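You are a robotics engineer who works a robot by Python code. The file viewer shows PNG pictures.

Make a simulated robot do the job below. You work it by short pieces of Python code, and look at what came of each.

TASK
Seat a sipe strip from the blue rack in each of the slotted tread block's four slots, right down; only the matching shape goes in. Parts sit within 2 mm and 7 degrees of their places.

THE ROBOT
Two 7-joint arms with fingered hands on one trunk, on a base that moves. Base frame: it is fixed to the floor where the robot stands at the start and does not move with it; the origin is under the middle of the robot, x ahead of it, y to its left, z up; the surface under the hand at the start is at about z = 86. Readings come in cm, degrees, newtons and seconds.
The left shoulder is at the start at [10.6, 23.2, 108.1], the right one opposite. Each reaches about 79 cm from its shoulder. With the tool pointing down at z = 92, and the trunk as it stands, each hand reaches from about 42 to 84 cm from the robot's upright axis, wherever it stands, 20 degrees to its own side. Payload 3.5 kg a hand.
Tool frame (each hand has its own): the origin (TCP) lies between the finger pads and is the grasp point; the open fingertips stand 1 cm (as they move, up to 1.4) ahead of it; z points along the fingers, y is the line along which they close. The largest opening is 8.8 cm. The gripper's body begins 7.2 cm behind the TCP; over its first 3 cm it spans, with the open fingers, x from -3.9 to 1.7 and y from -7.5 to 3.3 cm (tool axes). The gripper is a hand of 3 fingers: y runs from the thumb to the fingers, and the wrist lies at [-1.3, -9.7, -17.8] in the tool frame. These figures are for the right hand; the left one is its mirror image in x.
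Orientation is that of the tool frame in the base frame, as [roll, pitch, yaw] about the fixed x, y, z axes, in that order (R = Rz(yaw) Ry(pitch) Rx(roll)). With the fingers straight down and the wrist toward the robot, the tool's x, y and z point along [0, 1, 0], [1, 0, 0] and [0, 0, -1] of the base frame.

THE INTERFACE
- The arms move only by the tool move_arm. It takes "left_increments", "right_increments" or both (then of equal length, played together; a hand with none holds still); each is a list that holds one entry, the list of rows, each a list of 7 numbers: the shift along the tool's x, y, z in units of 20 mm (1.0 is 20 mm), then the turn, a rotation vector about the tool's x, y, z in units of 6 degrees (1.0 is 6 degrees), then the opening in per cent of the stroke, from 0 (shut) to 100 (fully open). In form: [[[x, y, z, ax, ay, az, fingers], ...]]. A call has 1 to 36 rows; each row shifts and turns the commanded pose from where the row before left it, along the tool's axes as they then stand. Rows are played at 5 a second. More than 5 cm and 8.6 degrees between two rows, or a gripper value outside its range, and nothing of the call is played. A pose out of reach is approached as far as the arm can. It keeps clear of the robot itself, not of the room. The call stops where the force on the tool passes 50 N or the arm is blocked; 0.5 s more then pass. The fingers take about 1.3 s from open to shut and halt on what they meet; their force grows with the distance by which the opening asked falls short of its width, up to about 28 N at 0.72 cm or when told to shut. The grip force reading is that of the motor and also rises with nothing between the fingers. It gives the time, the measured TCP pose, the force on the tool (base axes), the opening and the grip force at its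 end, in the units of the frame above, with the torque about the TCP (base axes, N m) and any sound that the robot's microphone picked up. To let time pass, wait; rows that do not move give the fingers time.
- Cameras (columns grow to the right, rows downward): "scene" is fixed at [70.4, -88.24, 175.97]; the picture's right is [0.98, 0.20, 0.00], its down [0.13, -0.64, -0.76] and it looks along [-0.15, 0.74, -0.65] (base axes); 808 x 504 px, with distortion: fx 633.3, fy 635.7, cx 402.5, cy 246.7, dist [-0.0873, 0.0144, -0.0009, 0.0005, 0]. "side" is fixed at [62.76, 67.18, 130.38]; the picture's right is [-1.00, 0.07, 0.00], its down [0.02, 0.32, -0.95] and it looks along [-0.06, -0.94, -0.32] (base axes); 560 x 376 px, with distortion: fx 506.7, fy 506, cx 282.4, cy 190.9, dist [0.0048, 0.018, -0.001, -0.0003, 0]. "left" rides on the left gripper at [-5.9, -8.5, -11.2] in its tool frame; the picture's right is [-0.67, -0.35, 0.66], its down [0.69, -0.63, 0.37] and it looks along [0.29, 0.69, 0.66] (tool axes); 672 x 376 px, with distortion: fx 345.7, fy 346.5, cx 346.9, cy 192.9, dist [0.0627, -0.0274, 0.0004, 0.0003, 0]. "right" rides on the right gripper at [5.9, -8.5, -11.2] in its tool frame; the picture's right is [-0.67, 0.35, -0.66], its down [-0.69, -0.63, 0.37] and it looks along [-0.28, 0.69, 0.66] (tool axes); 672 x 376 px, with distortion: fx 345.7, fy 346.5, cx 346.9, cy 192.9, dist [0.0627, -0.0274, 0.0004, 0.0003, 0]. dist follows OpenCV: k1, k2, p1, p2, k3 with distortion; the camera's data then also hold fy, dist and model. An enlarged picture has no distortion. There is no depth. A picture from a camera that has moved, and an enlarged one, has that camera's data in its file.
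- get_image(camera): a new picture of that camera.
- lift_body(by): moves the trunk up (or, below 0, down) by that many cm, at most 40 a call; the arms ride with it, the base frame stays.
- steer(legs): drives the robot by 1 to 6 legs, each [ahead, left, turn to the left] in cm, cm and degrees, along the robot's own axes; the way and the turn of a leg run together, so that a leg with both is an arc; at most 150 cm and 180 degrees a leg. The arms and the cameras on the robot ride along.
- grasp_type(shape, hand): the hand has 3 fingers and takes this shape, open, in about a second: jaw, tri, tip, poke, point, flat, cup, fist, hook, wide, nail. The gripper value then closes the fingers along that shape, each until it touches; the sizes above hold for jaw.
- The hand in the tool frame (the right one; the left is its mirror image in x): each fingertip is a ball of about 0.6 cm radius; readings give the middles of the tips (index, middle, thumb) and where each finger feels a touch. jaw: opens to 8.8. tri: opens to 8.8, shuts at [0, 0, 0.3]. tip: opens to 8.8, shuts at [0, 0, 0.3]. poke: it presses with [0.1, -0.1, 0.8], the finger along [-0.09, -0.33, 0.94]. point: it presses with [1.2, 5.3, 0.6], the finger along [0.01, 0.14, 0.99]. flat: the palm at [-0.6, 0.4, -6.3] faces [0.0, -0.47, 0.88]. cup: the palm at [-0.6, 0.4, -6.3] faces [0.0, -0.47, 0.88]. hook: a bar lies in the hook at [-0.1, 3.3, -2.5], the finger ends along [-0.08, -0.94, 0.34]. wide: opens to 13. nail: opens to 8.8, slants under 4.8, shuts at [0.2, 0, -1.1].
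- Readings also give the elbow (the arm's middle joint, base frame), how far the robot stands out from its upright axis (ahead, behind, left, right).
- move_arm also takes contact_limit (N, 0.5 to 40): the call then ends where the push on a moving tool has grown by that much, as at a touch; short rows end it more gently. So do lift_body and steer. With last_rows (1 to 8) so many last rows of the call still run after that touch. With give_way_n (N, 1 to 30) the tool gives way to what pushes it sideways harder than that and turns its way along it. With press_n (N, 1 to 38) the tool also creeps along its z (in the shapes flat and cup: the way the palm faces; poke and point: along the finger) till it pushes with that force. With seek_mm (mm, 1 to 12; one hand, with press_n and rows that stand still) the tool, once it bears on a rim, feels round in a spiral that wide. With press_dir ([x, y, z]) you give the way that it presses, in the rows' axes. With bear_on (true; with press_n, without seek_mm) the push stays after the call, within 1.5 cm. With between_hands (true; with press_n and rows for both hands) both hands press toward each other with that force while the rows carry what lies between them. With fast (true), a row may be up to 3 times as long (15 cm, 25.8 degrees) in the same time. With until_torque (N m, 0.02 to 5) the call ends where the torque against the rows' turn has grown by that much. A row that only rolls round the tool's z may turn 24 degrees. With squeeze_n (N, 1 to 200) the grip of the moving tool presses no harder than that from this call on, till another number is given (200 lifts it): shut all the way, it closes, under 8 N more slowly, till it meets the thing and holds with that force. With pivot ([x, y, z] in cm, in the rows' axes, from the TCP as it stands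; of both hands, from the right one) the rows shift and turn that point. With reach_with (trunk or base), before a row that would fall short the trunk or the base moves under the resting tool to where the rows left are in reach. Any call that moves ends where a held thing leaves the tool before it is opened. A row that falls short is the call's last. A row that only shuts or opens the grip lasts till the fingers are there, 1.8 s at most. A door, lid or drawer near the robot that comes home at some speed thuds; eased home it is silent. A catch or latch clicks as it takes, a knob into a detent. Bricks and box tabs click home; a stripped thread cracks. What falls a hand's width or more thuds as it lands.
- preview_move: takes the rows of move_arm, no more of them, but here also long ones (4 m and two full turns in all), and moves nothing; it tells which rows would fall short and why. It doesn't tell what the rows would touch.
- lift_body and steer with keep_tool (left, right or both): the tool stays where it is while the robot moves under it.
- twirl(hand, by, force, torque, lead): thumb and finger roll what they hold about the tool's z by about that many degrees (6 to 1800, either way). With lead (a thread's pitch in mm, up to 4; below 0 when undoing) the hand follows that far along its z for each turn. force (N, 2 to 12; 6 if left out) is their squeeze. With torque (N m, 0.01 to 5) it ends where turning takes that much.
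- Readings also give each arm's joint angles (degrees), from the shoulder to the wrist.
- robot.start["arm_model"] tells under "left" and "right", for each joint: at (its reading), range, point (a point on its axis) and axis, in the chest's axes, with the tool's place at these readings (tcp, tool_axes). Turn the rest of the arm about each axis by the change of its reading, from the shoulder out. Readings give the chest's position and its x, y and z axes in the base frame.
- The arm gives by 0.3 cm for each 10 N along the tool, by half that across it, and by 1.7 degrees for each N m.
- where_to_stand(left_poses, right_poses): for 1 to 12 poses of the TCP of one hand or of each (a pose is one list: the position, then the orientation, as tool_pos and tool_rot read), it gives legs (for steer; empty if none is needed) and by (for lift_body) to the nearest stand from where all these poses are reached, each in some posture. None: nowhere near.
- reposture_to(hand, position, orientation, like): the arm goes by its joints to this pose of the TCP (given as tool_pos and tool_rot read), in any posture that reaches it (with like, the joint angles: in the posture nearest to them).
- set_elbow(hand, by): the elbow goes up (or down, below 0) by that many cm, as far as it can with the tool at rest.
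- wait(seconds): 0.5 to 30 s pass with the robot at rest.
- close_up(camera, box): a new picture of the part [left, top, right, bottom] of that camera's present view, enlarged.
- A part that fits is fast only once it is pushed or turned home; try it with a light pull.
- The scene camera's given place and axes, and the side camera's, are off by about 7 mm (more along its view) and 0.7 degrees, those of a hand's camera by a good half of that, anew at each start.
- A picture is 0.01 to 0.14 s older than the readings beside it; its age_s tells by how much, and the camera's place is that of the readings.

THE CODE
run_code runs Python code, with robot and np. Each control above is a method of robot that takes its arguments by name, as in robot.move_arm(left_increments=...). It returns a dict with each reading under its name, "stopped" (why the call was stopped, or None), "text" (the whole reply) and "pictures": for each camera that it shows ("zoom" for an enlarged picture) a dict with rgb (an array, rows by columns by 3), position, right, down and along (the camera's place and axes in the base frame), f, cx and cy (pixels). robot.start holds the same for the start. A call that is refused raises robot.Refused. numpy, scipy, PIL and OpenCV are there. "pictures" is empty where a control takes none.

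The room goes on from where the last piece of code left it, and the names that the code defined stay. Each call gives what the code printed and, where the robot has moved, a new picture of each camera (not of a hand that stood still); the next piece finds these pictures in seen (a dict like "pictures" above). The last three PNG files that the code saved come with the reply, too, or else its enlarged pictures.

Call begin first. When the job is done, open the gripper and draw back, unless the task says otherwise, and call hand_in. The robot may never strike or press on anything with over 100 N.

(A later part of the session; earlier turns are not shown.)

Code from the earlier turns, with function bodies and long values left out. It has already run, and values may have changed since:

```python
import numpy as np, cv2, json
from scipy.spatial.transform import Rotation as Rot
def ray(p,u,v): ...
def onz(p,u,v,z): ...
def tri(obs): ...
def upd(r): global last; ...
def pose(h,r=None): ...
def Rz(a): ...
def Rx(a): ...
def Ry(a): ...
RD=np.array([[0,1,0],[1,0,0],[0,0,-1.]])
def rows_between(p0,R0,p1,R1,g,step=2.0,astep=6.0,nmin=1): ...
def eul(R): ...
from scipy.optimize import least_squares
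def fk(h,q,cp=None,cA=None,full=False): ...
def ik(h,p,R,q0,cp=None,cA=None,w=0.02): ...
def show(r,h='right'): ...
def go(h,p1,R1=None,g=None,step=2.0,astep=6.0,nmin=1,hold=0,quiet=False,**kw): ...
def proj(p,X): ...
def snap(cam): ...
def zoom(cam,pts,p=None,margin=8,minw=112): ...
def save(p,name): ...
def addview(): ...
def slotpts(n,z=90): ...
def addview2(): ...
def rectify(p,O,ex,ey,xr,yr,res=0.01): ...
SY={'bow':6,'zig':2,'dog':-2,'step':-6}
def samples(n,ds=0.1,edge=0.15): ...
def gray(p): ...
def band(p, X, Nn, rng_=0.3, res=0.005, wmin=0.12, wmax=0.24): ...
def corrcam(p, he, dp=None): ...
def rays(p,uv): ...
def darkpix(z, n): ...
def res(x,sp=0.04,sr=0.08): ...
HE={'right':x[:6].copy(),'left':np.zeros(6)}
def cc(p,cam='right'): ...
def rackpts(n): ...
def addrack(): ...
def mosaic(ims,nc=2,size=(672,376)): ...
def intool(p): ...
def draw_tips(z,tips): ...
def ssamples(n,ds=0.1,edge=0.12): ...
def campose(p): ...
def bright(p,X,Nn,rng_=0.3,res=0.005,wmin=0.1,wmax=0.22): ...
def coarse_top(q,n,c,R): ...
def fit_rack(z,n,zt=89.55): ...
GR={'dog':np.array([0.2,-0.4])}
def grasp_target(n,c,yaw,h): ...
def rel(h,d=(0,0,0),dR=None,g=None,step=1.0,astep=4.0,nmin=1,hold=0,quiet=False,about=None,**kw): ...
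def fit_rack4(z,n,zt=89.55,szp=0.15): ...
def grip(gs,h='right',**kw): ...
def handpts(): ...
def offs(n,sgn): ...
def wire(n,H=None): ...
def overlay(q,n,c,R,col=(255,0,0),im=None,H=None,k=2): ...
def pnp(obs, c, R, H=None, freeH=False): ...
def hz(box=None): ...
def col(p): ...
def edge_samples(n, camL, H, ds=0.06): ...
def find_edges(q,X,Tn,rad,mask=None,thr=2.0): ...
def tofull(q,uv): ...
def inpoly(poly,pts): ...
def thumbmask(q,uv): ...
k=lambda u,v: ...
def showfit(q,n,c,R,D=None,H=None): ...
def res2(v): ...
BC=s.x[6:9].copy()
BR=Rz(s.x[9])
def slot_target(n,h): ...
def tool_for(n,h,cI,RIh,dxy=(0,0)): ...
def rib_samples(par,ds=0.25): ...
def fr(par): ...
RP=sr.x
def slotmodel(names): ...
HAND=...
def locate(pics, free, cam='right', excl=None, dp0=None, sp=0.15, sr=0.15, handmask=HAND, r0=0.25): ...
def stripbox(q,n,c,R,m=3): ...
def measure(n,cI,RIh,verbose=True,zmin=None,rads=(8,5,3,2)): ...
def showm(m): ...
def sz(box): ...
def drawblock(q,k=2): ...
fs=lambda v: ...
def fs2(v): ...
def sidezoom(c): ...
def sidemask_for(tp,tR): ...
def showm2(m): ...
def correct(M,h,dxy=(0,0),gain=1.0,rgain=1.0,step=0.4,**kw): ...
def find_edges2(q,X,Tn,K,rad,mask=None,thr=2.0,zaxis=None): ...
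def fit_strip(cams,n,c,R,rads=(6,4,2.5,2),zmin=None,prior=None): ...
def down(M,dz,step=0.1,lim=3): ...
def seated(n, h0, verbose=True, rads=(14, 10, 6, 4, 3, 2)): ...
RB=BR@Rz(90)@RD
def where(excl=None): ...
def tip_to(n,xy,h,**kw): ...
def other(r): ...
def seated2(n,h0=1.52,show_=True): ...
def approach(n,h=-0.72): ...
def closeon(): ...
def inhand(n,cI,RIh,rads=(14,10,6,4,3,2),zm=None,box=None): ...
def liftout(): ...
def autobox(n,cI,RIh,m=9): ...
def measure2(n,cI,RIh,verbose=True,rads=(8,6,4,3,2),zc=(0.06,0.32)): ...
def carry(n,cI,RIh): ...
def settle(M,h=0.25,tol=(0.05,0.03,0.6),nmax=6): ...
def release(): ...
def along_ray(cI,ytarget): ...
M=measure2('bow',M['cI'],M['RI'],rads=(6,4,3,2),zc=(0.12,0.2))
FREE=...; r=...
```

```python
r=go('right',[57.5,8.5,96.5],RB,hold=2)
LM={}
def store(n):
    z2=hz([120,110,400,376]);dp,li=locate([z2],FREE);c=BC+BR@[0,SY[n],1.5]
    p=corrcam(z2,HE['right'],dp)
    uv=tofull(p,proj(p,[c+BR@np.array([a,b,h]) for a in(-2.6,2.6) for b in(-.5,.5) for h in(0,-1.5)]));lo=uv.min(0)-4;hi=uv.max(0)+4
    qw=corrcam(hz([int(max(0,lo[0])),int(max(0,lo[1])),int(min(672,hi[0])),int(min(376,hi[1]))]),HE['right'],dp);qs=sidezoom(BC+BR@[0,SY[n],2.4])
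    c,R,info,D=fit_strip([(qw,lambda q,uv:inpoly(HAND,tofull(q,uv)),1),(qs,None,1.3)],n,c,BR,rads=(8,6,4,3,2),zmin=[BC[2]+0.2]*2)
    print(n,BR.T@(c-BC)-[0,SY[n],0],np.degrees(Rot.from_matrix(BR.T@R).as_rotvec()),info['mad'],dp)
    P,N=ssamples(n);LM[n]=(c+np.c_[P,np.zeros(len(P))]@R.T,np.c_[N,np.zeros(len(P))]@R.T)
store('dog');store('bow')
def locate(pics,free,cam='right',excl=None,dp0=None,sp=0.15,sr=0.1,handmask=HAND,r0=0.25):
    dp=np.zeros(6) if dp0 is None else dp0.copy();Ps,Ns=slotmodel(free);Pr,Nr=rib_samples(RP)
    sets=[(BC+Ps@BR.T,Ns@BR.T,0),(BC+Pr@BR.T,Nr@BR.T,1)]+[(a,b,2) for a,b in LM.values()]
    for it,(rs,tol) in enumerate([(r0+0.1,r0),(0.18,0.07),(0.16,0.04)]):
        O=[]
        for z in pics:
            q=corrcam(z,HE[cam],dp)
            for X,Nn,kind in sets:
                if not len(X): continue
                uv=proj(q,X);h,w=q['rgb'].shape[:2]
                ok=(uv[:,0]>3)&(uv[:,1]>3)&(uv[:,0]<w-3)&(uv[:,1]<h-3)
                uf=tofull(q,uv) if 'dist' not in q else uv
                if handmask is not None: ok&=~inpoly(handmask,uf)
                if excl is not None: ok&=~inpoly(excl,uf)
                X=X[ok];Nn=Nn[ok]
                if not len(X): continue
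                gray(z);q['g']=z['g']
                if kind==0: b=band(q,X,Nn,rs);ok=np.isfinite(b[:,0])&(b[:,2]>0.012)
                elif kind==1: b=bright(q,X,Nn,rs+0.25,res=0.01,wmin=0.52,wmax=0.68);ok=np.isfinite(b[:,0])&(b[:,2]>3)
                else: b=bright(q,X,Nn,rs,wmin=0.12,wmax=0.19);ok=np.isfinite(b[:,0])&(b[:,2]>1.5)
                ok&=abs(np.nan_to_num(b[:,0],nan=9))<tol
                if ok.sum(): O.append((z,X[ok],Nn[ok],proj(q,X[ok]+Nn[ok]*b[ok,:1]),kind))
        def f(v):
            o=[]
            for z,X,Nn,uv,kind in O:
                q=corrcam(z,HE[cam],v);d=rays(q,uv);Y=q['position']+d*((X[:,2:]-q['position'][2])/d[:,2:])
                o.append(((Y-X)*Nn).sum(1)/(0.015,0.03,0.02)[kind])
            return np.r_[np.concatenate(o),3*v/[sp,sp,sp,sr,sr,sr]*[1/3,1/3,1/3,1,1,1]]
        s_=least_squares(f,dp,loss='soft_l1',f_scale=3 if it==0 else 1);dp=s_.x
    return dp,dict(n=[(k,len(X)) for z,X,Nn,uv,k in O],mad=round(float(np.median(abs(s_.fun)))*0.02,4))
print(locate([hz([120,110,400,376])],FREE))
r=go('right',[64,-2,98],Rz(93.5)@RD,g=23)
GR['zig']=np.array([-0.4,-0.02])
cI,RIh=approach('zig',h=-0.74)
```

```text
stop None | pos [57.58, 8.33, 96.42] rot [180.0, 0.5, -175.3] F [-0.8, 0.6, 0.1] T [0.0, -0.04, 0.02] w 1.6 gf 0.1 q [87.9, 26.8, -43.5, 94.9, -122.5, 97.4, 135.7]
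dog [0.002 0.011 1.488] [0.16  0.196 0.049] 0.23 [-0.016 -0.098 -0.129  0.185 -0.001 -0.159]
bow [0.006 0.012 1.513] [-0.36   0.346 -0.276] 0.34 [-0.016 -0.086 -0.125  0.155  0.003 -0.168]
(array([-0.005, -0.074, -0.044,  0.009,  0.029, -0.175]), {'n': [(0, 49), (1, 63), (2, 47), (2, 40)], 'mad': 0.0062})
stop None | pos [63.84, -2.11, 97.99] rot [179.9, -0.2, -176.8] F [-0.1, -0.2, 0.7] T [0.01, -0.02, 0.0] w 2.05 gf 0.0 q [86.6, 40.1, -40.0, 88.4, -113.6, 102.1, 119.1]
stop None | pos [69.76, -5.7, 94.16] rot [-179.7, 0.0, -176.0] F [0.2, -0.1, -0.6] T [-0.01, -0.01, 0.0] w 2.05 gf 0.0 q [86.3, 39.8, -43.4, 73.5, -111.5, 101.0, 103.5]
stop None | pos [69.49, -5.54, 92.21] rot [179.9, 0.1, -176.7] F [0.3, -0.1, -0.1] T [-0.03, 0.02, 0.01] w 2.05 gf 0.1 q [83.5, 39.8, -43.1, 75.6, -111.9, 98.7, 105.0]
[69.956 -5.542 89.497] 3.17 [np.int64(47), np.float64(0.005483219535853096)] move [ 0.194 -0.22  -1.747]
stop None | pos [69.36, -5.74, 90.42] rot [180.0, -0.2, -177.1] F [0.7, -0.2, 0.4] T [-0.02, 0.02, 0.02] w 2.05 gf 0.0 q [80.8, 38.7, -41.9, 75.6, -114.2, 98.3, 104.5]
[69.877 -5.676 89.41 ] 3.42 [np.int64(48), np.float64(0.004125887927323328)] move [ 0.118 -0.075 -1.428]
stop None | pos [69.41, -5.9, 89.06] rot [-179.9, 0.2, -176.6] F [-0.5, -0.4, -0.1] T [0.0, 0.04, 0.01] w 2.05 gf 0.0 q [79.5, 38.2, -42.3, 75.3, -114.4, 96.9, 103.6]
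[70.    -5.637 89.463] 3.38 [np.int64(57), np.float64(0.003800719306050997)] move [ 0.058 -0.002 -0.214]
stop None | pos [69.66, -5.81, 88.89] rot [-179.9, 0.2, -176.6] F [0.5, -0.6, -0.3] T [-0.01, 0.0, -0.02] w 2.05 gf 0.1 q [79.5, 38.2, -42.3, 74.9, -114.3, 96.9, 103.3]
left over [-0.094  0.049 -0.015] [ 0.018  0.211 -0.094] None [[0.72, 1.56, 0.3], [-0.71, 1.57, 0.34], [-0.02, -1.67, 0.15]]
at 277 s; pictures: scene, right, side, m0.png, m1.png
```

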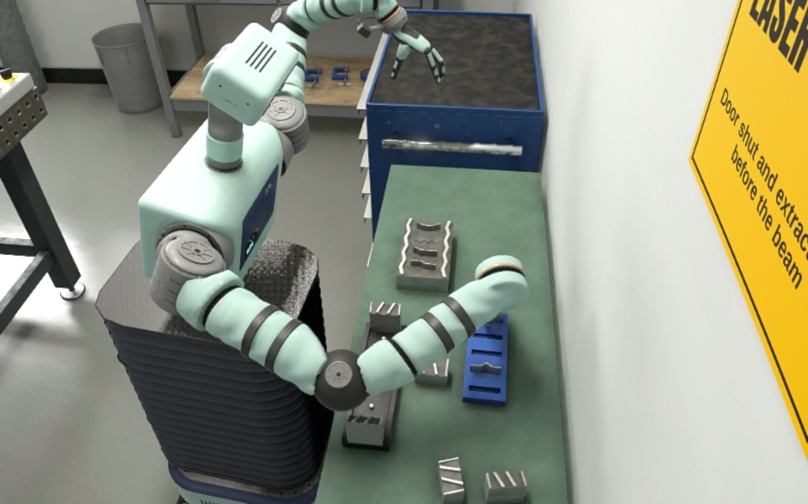

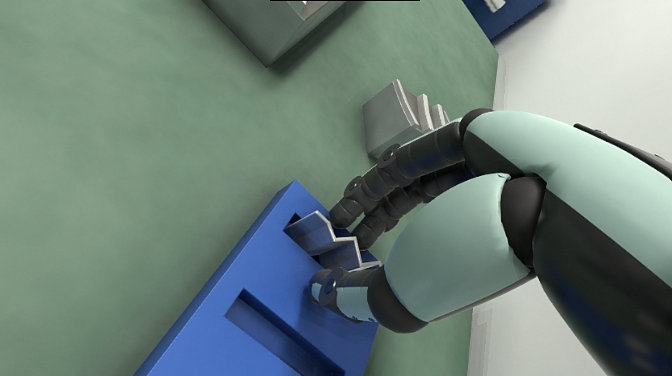

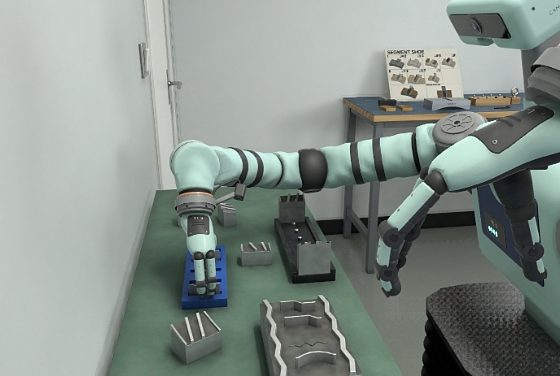

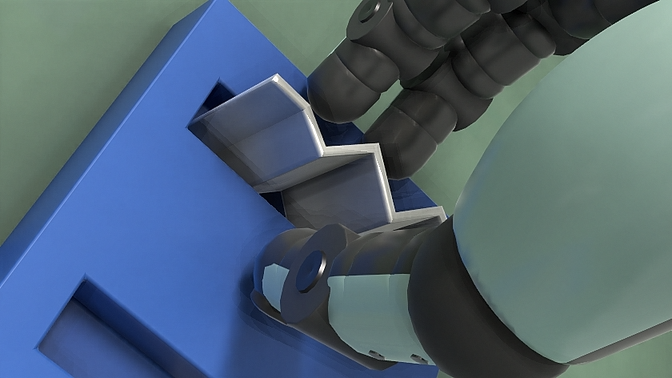

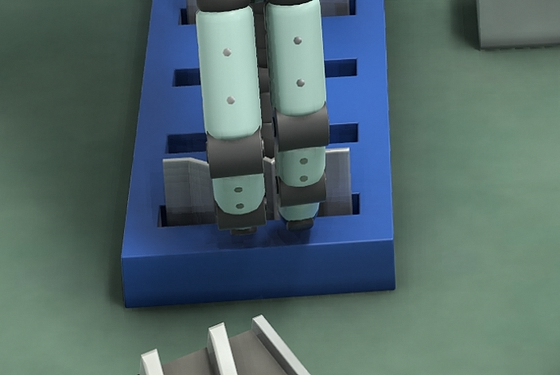

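```python
r=rel('right',[-0.07,0.05,0],hold=2)
r=closeon()
HB=[262,185,425,310]
save(hz(),'m0')
```

```text
stop None | pos [69.53, -5.71, 88.81] rot [-179.9, 0.2, -176.6] F [0.3, 0.0, -1.3] T [-0.02, 0.0, 0.0] w 2.05 gf 0.0 q [79.5, 38.1, -42.4, 75.1, -114.3, 96.8, 103.5]
stop None | pos [69.53, -5.71, 88.81] rot [-179.9, 0.2, -176.6] F [0.6, 0.5, 0.1] T [0.01, 0.0, -0.02] w 0.31 gf 0.1 q [79.5, 38.1, -42.3, 75.1, -114.3, 96.8, 103.5]
{'right_mean force': [0.08, 0.05, 0.16], 'right_fingertips': [[0.72, 0.7, 0.28], [-0.68, 0.73, 0.37], [-0.05, -0.76, 0.34]]} []
stop None | pos [69.52, -5.69, 88.8] rot [-179.9, 0.2, -176.6] F [-0.6, -0.4, 0.6] T [0.0, 0.02, -0.04] w 0.0 gf 3.4 q [79.4, 38.1, -42.3, 75.1, -114.3, 96.8, 103.5]
{'right_mean force': [-0.15, 0.38, 0.02], 'right_fingertips': [[0.67, 0.36, 0.34], [-0.83, 0.42, 0.25], [0.04, -0.54, 0.2]], 'right_touch': [[0.38, 0.06, 0.42], [-0.58, -0.03, 0.27], [-0.03, -0.11, 0.2]]} []
[[0.67, 0.36, 0.34], [-0.73, 0.41, 0.39], [0.04, -0.54, 0.2]] [[0.39, 0.02, 0.46], [-0.43, 0.06, 0.32], [-0.1, -0.08, 0.22]] [-0.38, 0.31, 0.12] 3.8 0.0
at 283 s; pictures: scene, right, side, m0.png
```

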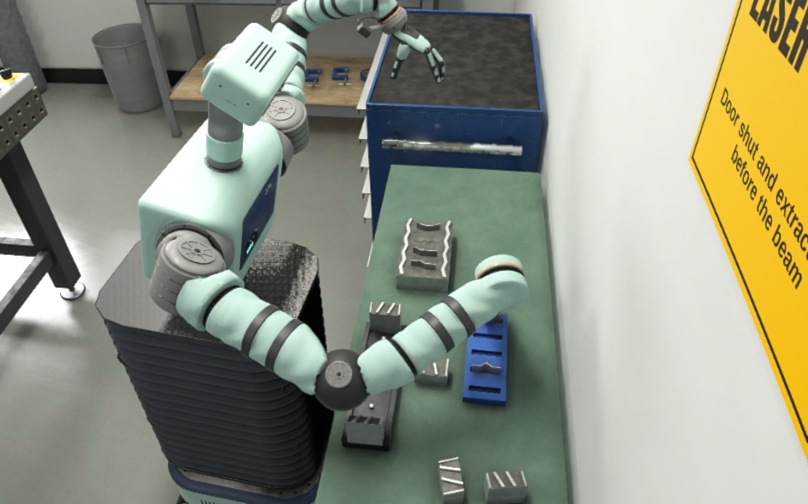

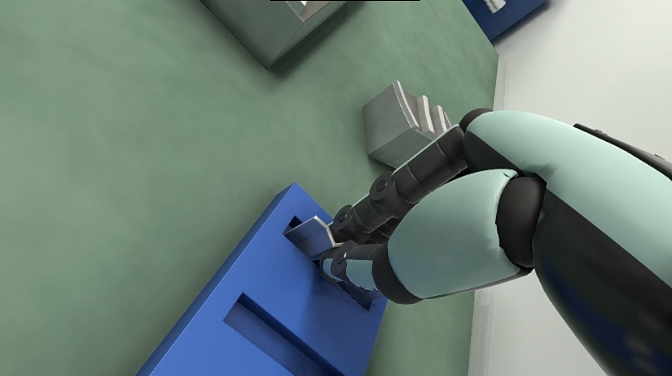

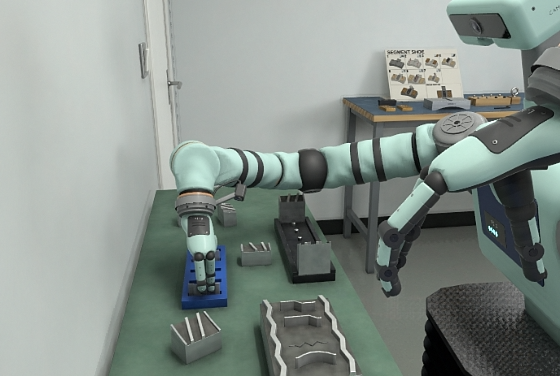

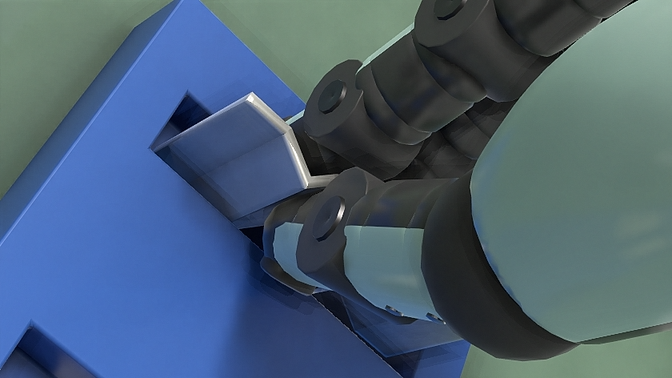

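```python
r=liftout()
if not r['stopped']:
    r=upd(robot.wait(seconds=1));cI,RIh,im=inhand('zig',cI+[0,0,0.15],RIh);save(im,'m0')
```

```text
None [69.61, -5.74, 88.89] [0.05, 0.15, -0.2] 3.2 0.0 [[0.38, 0.04, 0.44], [-0.52, 0.04, 0.32], [0.06, -0.05, 0.22]] [[0.67, 0.36, 0.34], [-0.73, 0.41, 0.39], [0.04, -0.54, 0.2]]
None [69.67, -5.81, 89.3] [-0.45, -0.06, -0.28] 4.0 0.0 [[0.33, 0.1, 0.44], [-0.52, 0.0, 0.36], [0.02, -0.08, 0.24]] [[0.74, 0.41, 0.43], [-0.73, 0.41, 0.39], [0.04, -0.54, 0.2]]
None [69.53, -5.71, 89.95] [0.11, -0.13, -0.36] 5.1 0.0 [[0.42, -0.05, 0.25], [-0.59, 0.09, 0.41], [0.0, -0.09, 0.32]] [[0.74, 0.32, 0.41], [-0.72, 0.47, 0.41], [-0.14, -0.41, 0.31]]
None [69.54, -5.82, 90.78] [0.18, 0.24, -0.09] 4.9 0.0 [[0.41, -0.02, 0.27], [-0.52, 0.05, 0.38], [-0.02, -0.04, 0.28]] [[0.74, 0.32, 0.41], [-0.72, 0.47, 0.41], [-0.11, -0.38, 0.19]]
in hand [-0.464 -0.041 -0.76 ] [-3.05 -0.47  0.34] 130 [[37, 58, 50]] 0.14
at 289 s; pictures: scene, right, side, m1.png, m0.png
```

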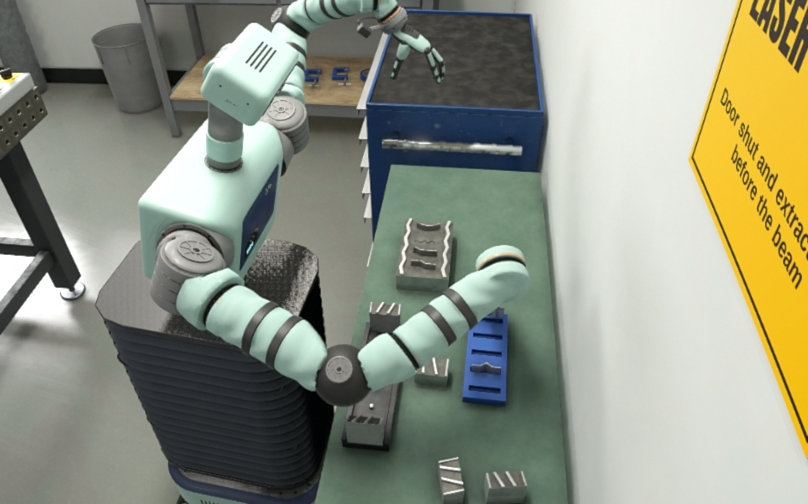

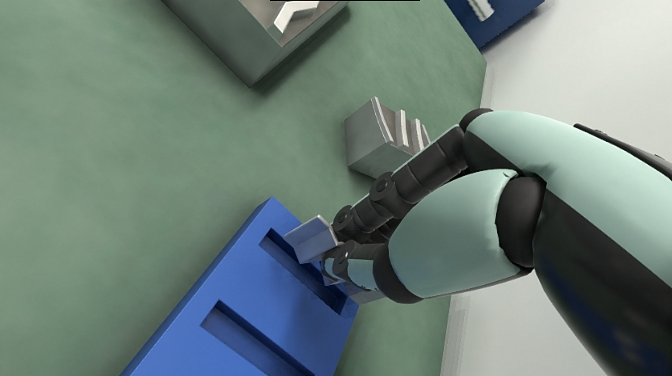

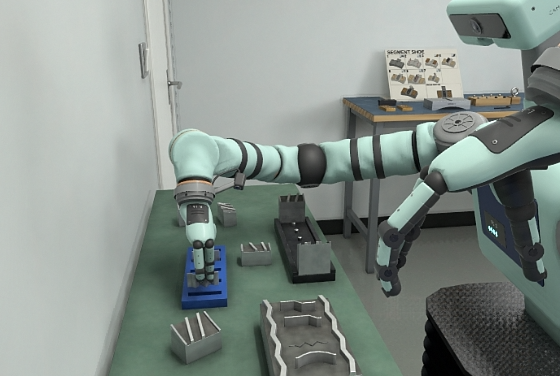

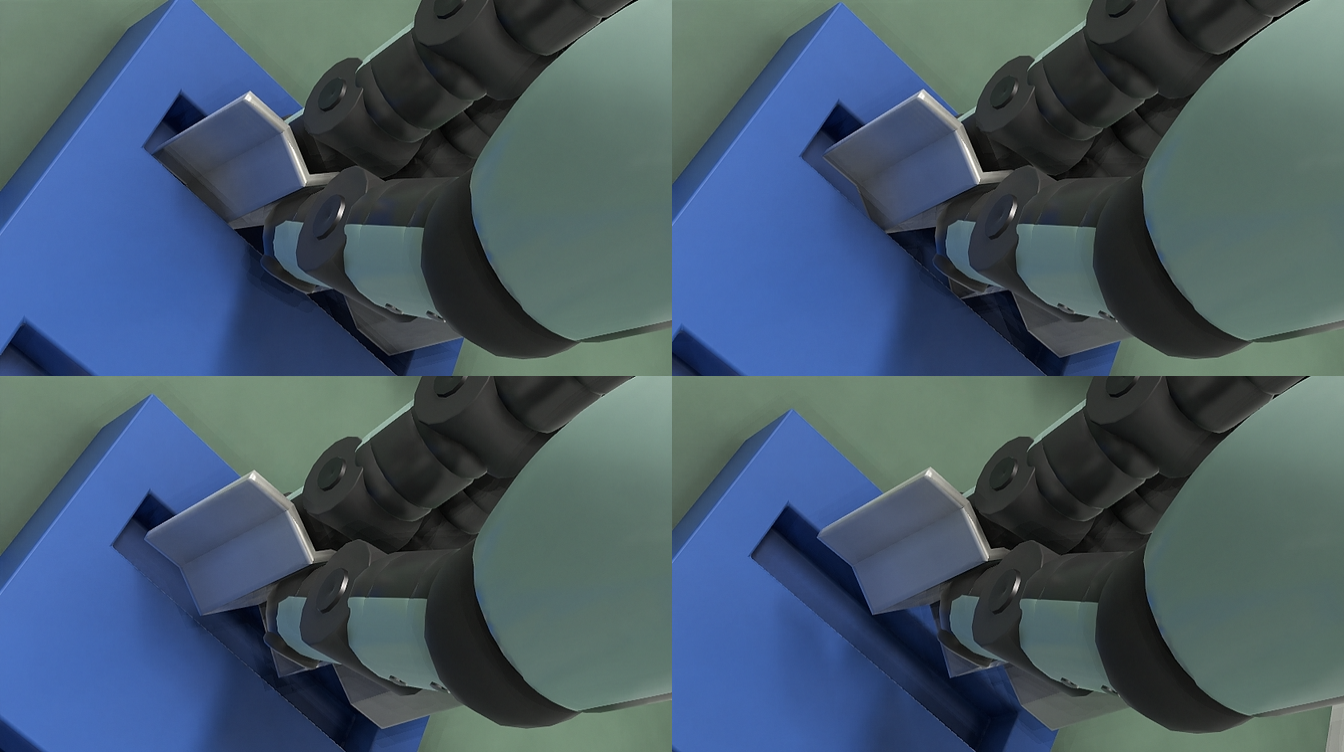

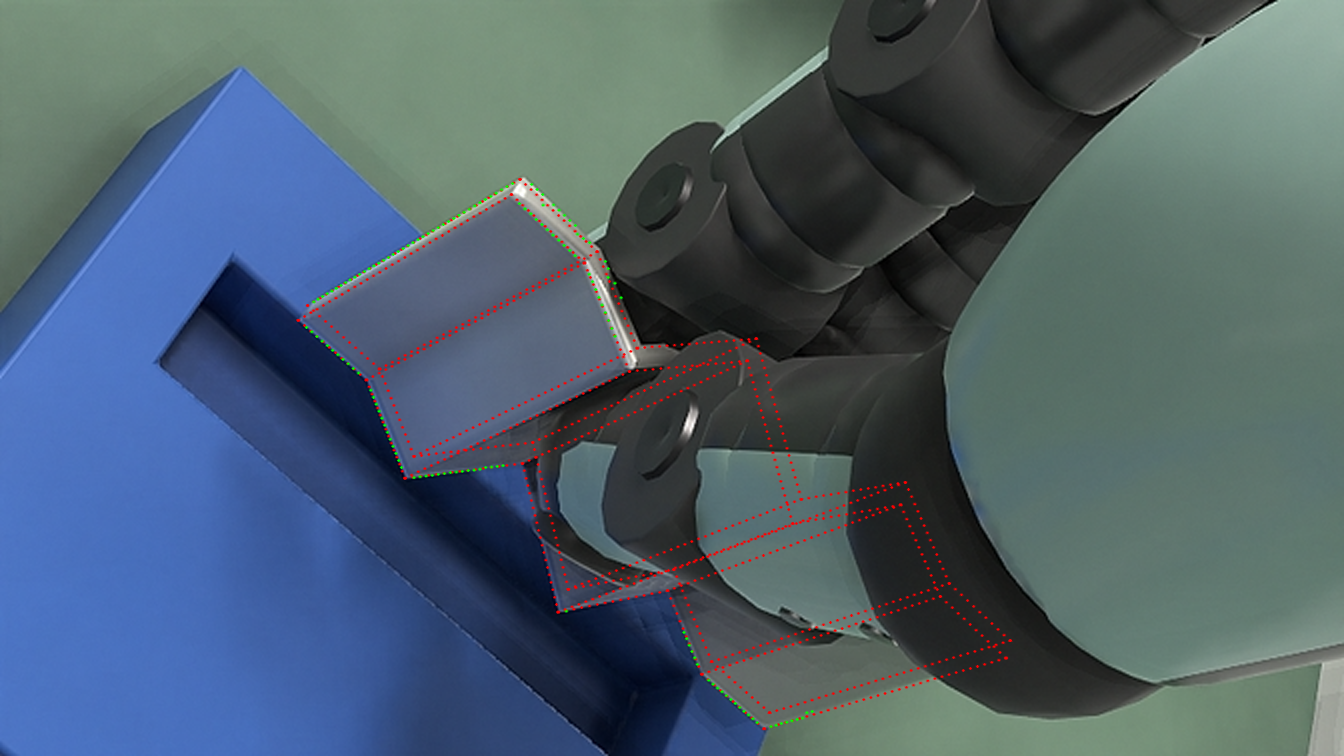

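```python
r=carry('zig',cI,RIh)
M=measure2('zig',cI,RIh,rads=(12,9,6,4,3,2));showm2(M)
```

```text
[54.689 12.045 93.026] [176.9539832051359, -0.48950402938852183, -175.43976681098283]
stop None | pos [69.75, -5.73, 95.74] rot [-179.9, 0.2, -176.6] F [-0.4, 0.1, -0.5] T [-0.01, -0.04, -0.02] w 0.0 gf 4.6 q [87.2, 40.1, -42.1, 73.5, -112.1, 102.7, 103.9]
stop None | pos [54.5, 12.04, 95.83] rot [176.6, -0.6, -175.2] F [-0.5, -0.7, 0.2] T [-0.01, 0.0, -0.04] w 0.0 gf 5.4 q [86.2, 21.6, -43.6, 97.5, -125.4, 94.2, 142.6]
stop None | pos [54.62, 11.92, 92.93] rot [177.2, -0.6, -175.8] F [0.6, 0.7, -0.7] T [0.0, 0.02, -0.04] w 0.0 gf 4.6 q [83.3, 21.4, -45.5, 97.7, -127.0, 92.1, 142.4]
[[0.45, 0.1, 0.37], [-0.57, 0.08, 0.27], [0.0, 0.06, 0.26]]
in hand [-0.449  0.115 -0.719] [-7.47 -0.42 -3.27] [[42, 63, 54], [42, 31, 55]] 0.35 | loc [-0.033 -0.149  0.015  0.14   0.033 -0.024] {'n': [(0, 30), (0, 31), (1, 51), (2, 27), (2, 11), (0, 33), (1, 27), (2, 27)], 'mad': 0.0051} 
   bottom rel slot [-0.089 -0.133  1.237] ang [-4.527  0.653 -3.904] tp [54.655 11.948 92.99 ]
at 296 s; pictures: scene, right, side, m0.png, m1.png
```

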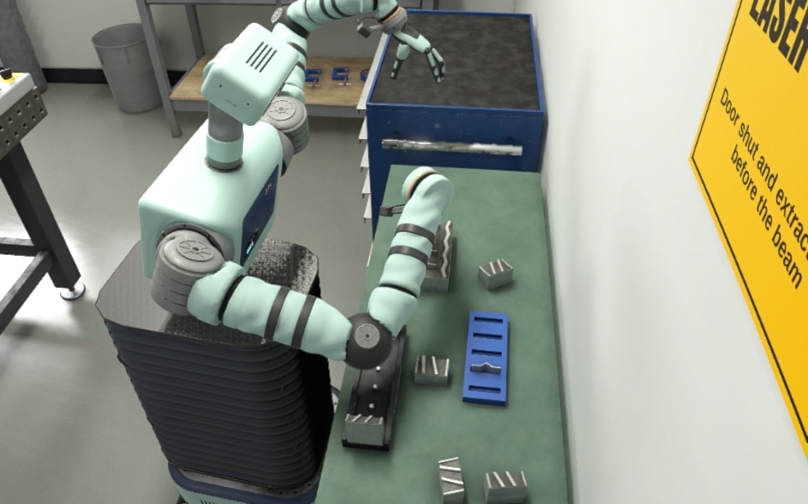

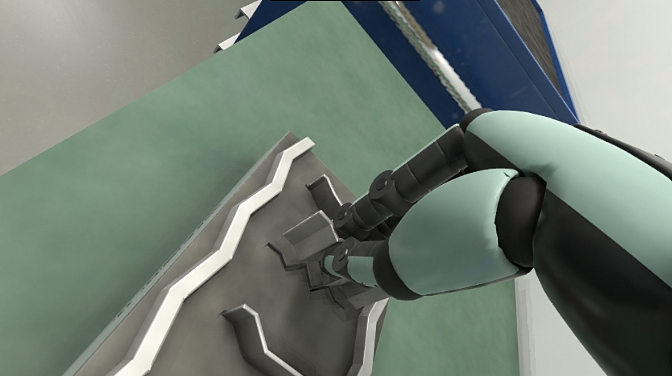

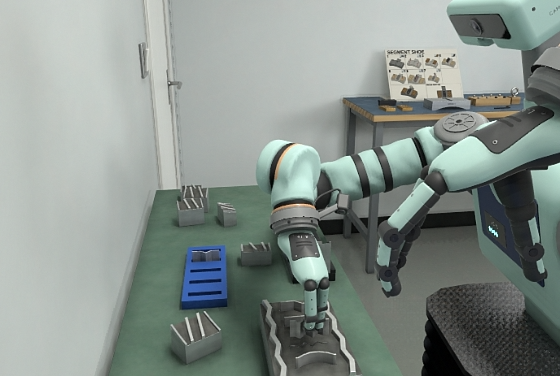

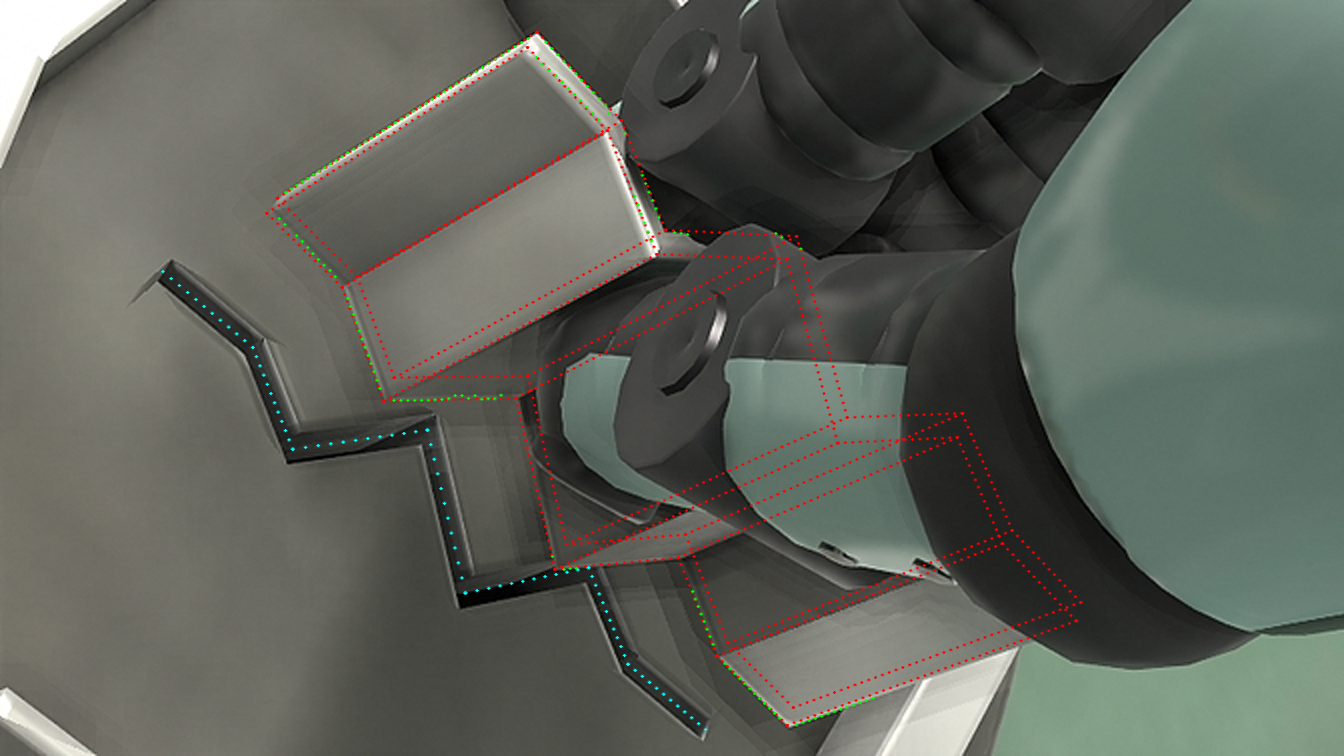

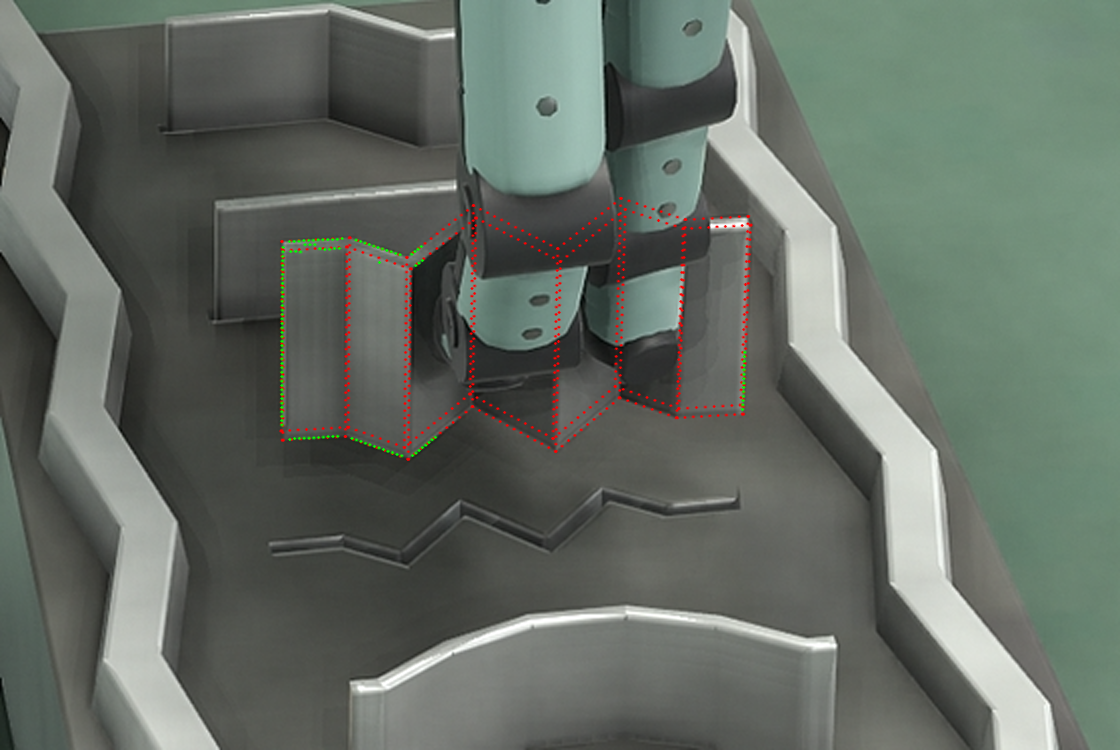

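```python
def sidemask_for(tp,tR):
    pts=np.array([tp+tR@np.array([a,b,c_]) for a in(-1.5,1.35) for b,c_ in((0.3,0.9),(1.2,0.9),(0.3,-3),(2.2,-3))])
    def m(q,uv):
        h=cv2.convexHull(proj(q,pts).astype(np.float32))[:,0,:];return inpoly(h,uv)
    return m
r=correct(M,0.8,contact_limit=3)
M=measure2('zig',M['cI'],M['RI'])
r=correct(M,0.35,contact_limit=3)
M,ok=settle(M,h=0.25,tol=(0.035,0.03,0.5),nmax=7);print(ok);showm2(M)
```

```text
-> None meanF [-0.29, -0.13, -0.12] T [0.03, 0.0, 0.0] w 0.0 5.4
in hand [-0.531  0.158 -0.779] [-9.27  5.18 -6.07] [[54, 61, 59], [49, 68, 82]] 0.36 | loc [ 0.056 -0.044  0.071  0.194  0.148  0.01 ] {'n': [(0, 35), (2, 7), (0, 34), (1, 54), (2, 29), (2, 10), (0, 35), (1, 26), (2, 29)], 'mad': 0.0047} 
   bottom rel slot [-0.099  0.067  0.925] ang [-1.532  5.749 -2.179] tp [54.791 12.017 92.596]
-> None meanF [-0.18, -0.02, -0.2] T [0.02, -0.01, -0.02] w 0.0 4.9
  bot [ 0.095 -0.049  0.32 ] ang [-0.078 -3.358 -1.338] cI [-0.481  0.149 -0.801] tp [54.735 11.856 91.935]
-> None meanF [-0.08, 0.07, 0.09] T [0.0, -0.02, 0.03] w 0.0 4.9
  bot [-0.003  0.075  0.254] ang [ 1.646 -2.629 -0.297] cI [-0.453  0.145 -0.777] tp [54.661 11.897 91.91 ]
-> None meanF [0.11, -0.01, -0.31] T [0.01, -0.01, -0.01] w 0.0 5.0
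  bot [ 0.059 -0.048  0.283] ang [ 0.477 -1.373 -0.473] cI [-0.452  0.144 -0.776] tp [54.766 11.817 91.955]
-> None meanF [-0.56, -0.31, 0.09] T [0.0, 0.0, 0.0] w 0.0 5.0
  bot [-0.007  0.073  0.172] ang [ 0.574 -1.39  -0.353] cI [-0.45   0.14  -0.779] tp [54.691 11.933 91.841]
-> None meanF [0.04, 0.03, -0.32] T [-0.01, -0.02, -0.01] w 0.0 5.0
  bot [ 0.008 -0.044  0.3  ] ang [-0.065 -0.04   1.402] cI [-0.484  0.165 -0.753] tp [54.743 11.818 91.991]
-> None meanF [0.15, -0.35, -0.18] T [-0.02, 0.01, -0.01] w 0.0 4.9
  bot [0.026 0.034 0.23 ] ang [ 0.022 -0.08   0.787] cI [-0.485  0.163 -0.754] tp [54.75  11.898 91.921]
-> None meanF [0.19, -0.11, -0.04] T [-0.02, 0.01, 0.02] w 0.0 4.6
  bot [-0.032  0.014  0.182] ang [-1.025  0.226  0.213] cI [-0.478  0.143 -0.762] tp [54.706 11.941 91.868]
True
at 306 s; pictures: scene, right, side, m0.png, m1.png
```

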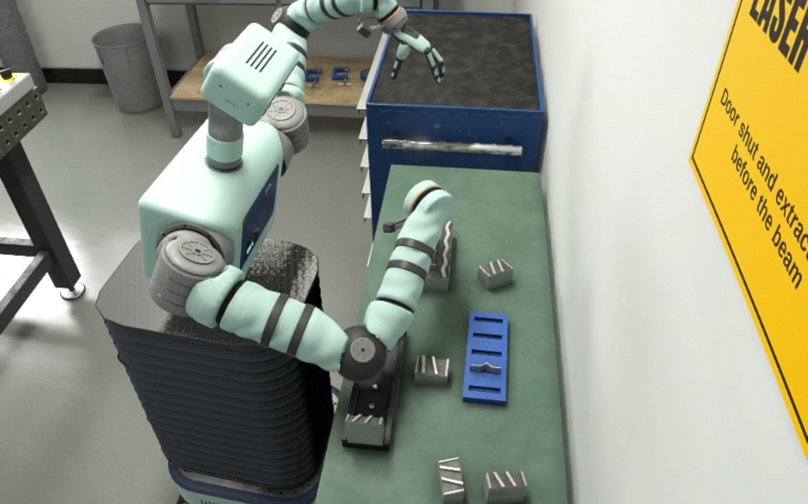

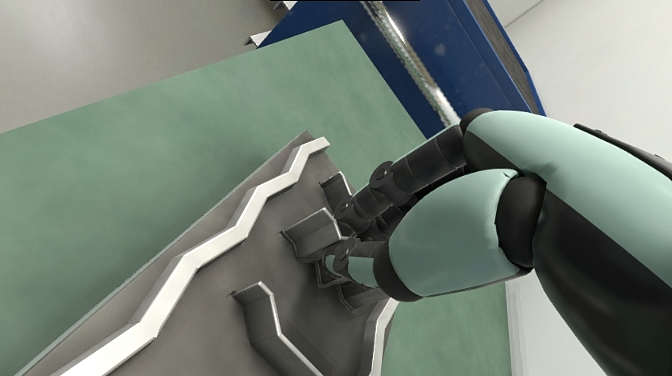

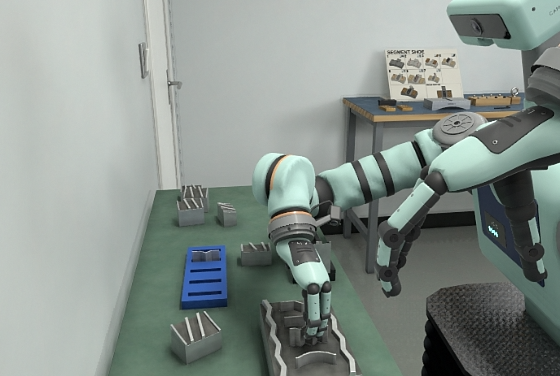

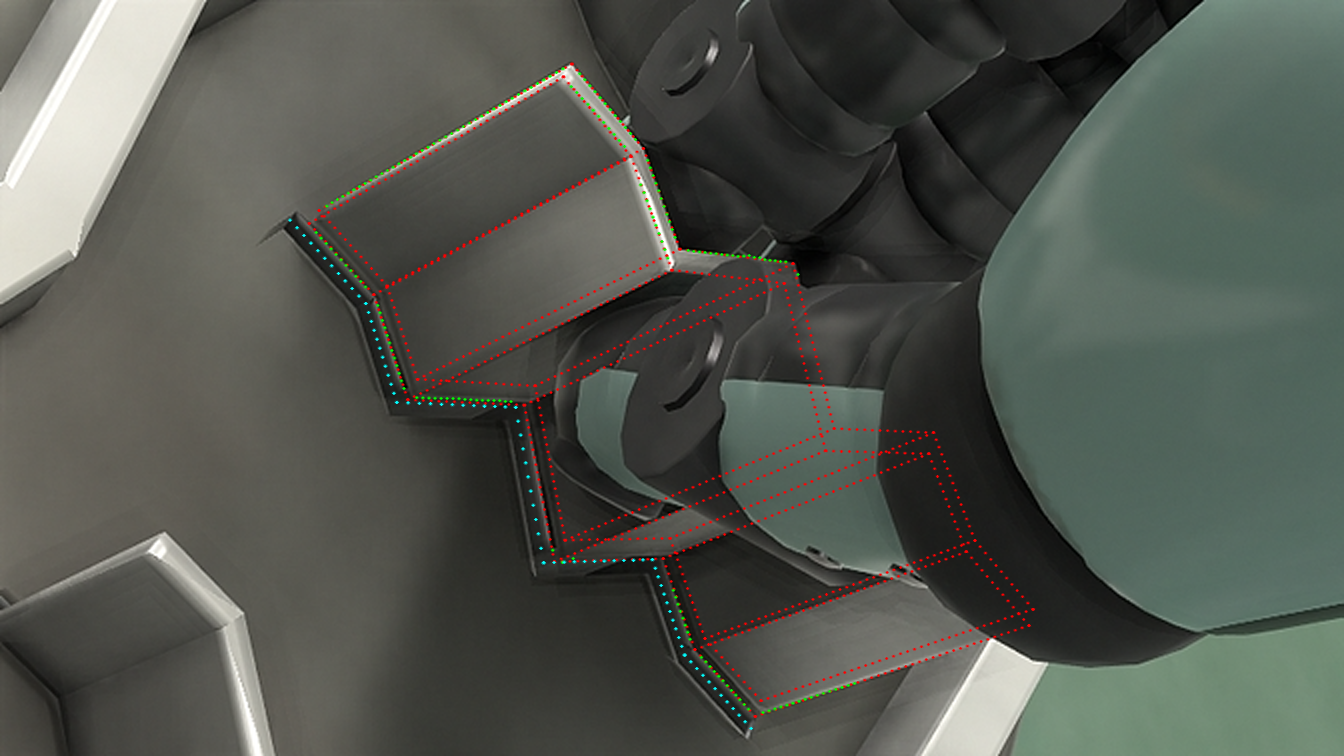

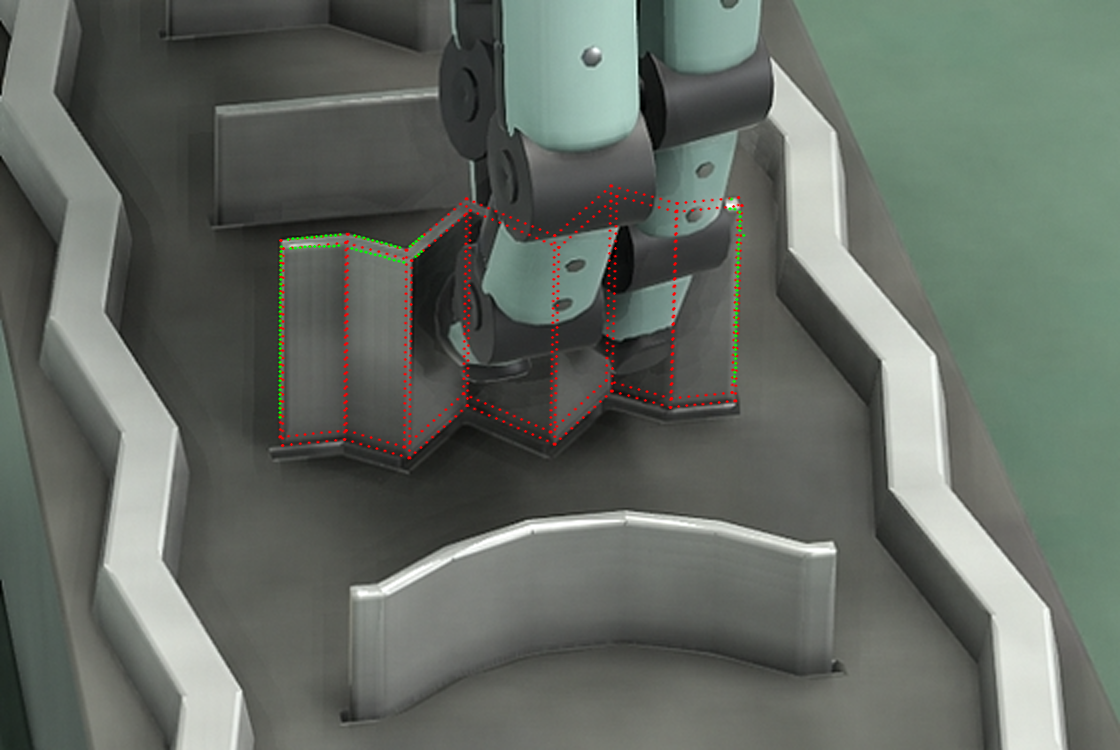

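```python
r=correct(M,-0.17,gain=0.4,rgain=0,step=0.07,contact_limit=2.5)
M=measure2('zig',M['cI'],M['RI'],rads=(6,4,3,2),zc=(0.12,0.32));showm2(M)
```

```text
-> None meanF [-0.18, 0.41, -0.04] T [0.01, 0.03, 0.04] w 0.0 4.7
in hand [-0.471  0.136 -0.75 ] [-7.83  1.44 -5.52] [[65, 0, 50], [56, 0, 67]] 0.22 | loc [ 0.11  -0.07  -0.032  0.217  0.089 -0.022] {'n': [(1, 5), (2, 11), (1, 55), (2, 34), (2, 7), (1, 20), (2, 34)], 'mad': 0.0043} 
   bottom rel slot [-0.034 -0.035 -0.114] ang [ 0.282 -0.067  0.047] tp [54.705 11.843 91.585]
at 308 s; pictures: scene, right, side, m0.png, m1.png
```

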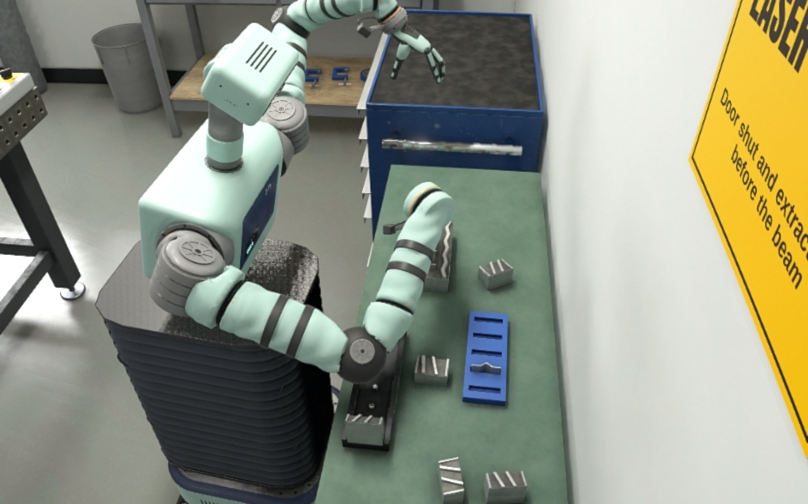

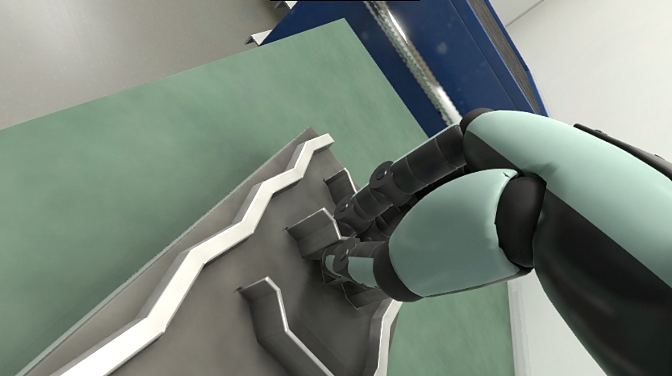

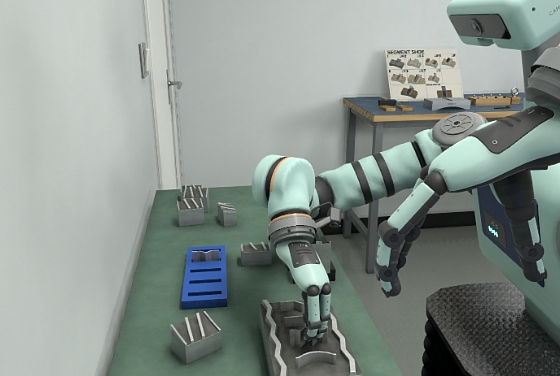

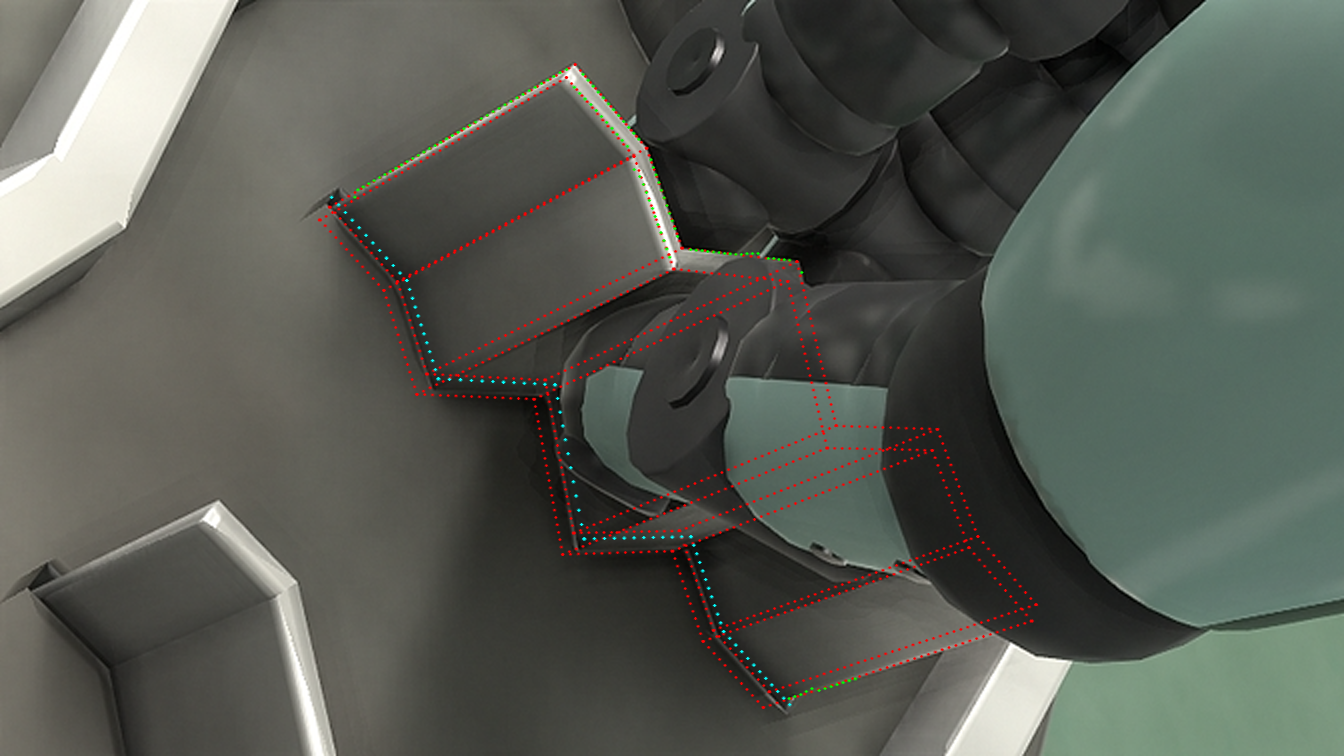

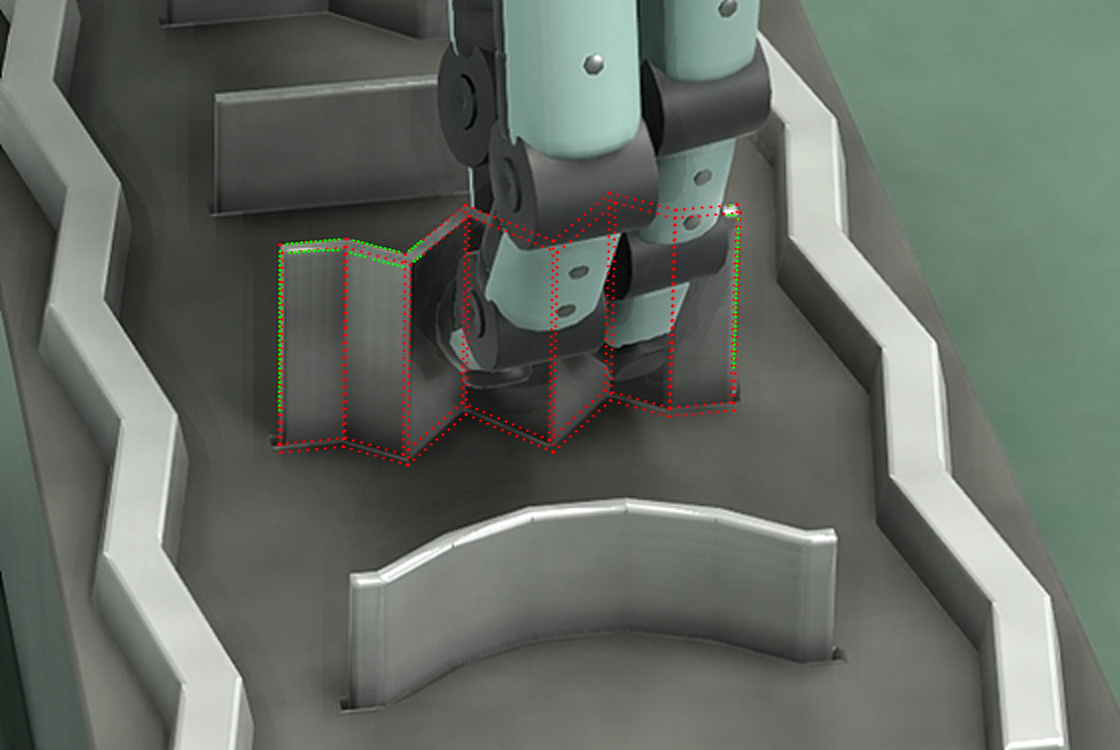

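```python
r=down(M,0.45,step=0.08,lim=2.5)
M=measure2('zig',M['cI'],M['RI'],rads=(6,4,3,2),zc=(0.12,0.2));showm2(M)
```

```text
-> None meanF [0.01, 0.36, 0.08] [0.3, 0.3, -0.1] T [0.01, 0.02, 0.0] w 0.0 5.2 [[0.5, 0.14, 0.32], [-0.5, 0.04, 0.28], [-0.11, 0.06, 0.2]] []
in hand [-0.466  0.126 -0.758] [-7.59  1.33 -5.35] [[65, 0, 31], [55, 0, 52]] 0.21 | loc [-0.069 -0.043  0.113  0.102  0.036 -0.033] {'n': [(1, 4), (2, 12), (1, 54), (2, 35), (2, 3), (1, 12), (2, 35)], 'mad': 0.0057} 
   bottom rel slot [-0.032 -0.029 -0.659] ang [ 0.402 -0.244  0.218] tp [54.702 11.853 91.034]
at 310 s; pictures: scene, right, side, m0.png, m1.png
```

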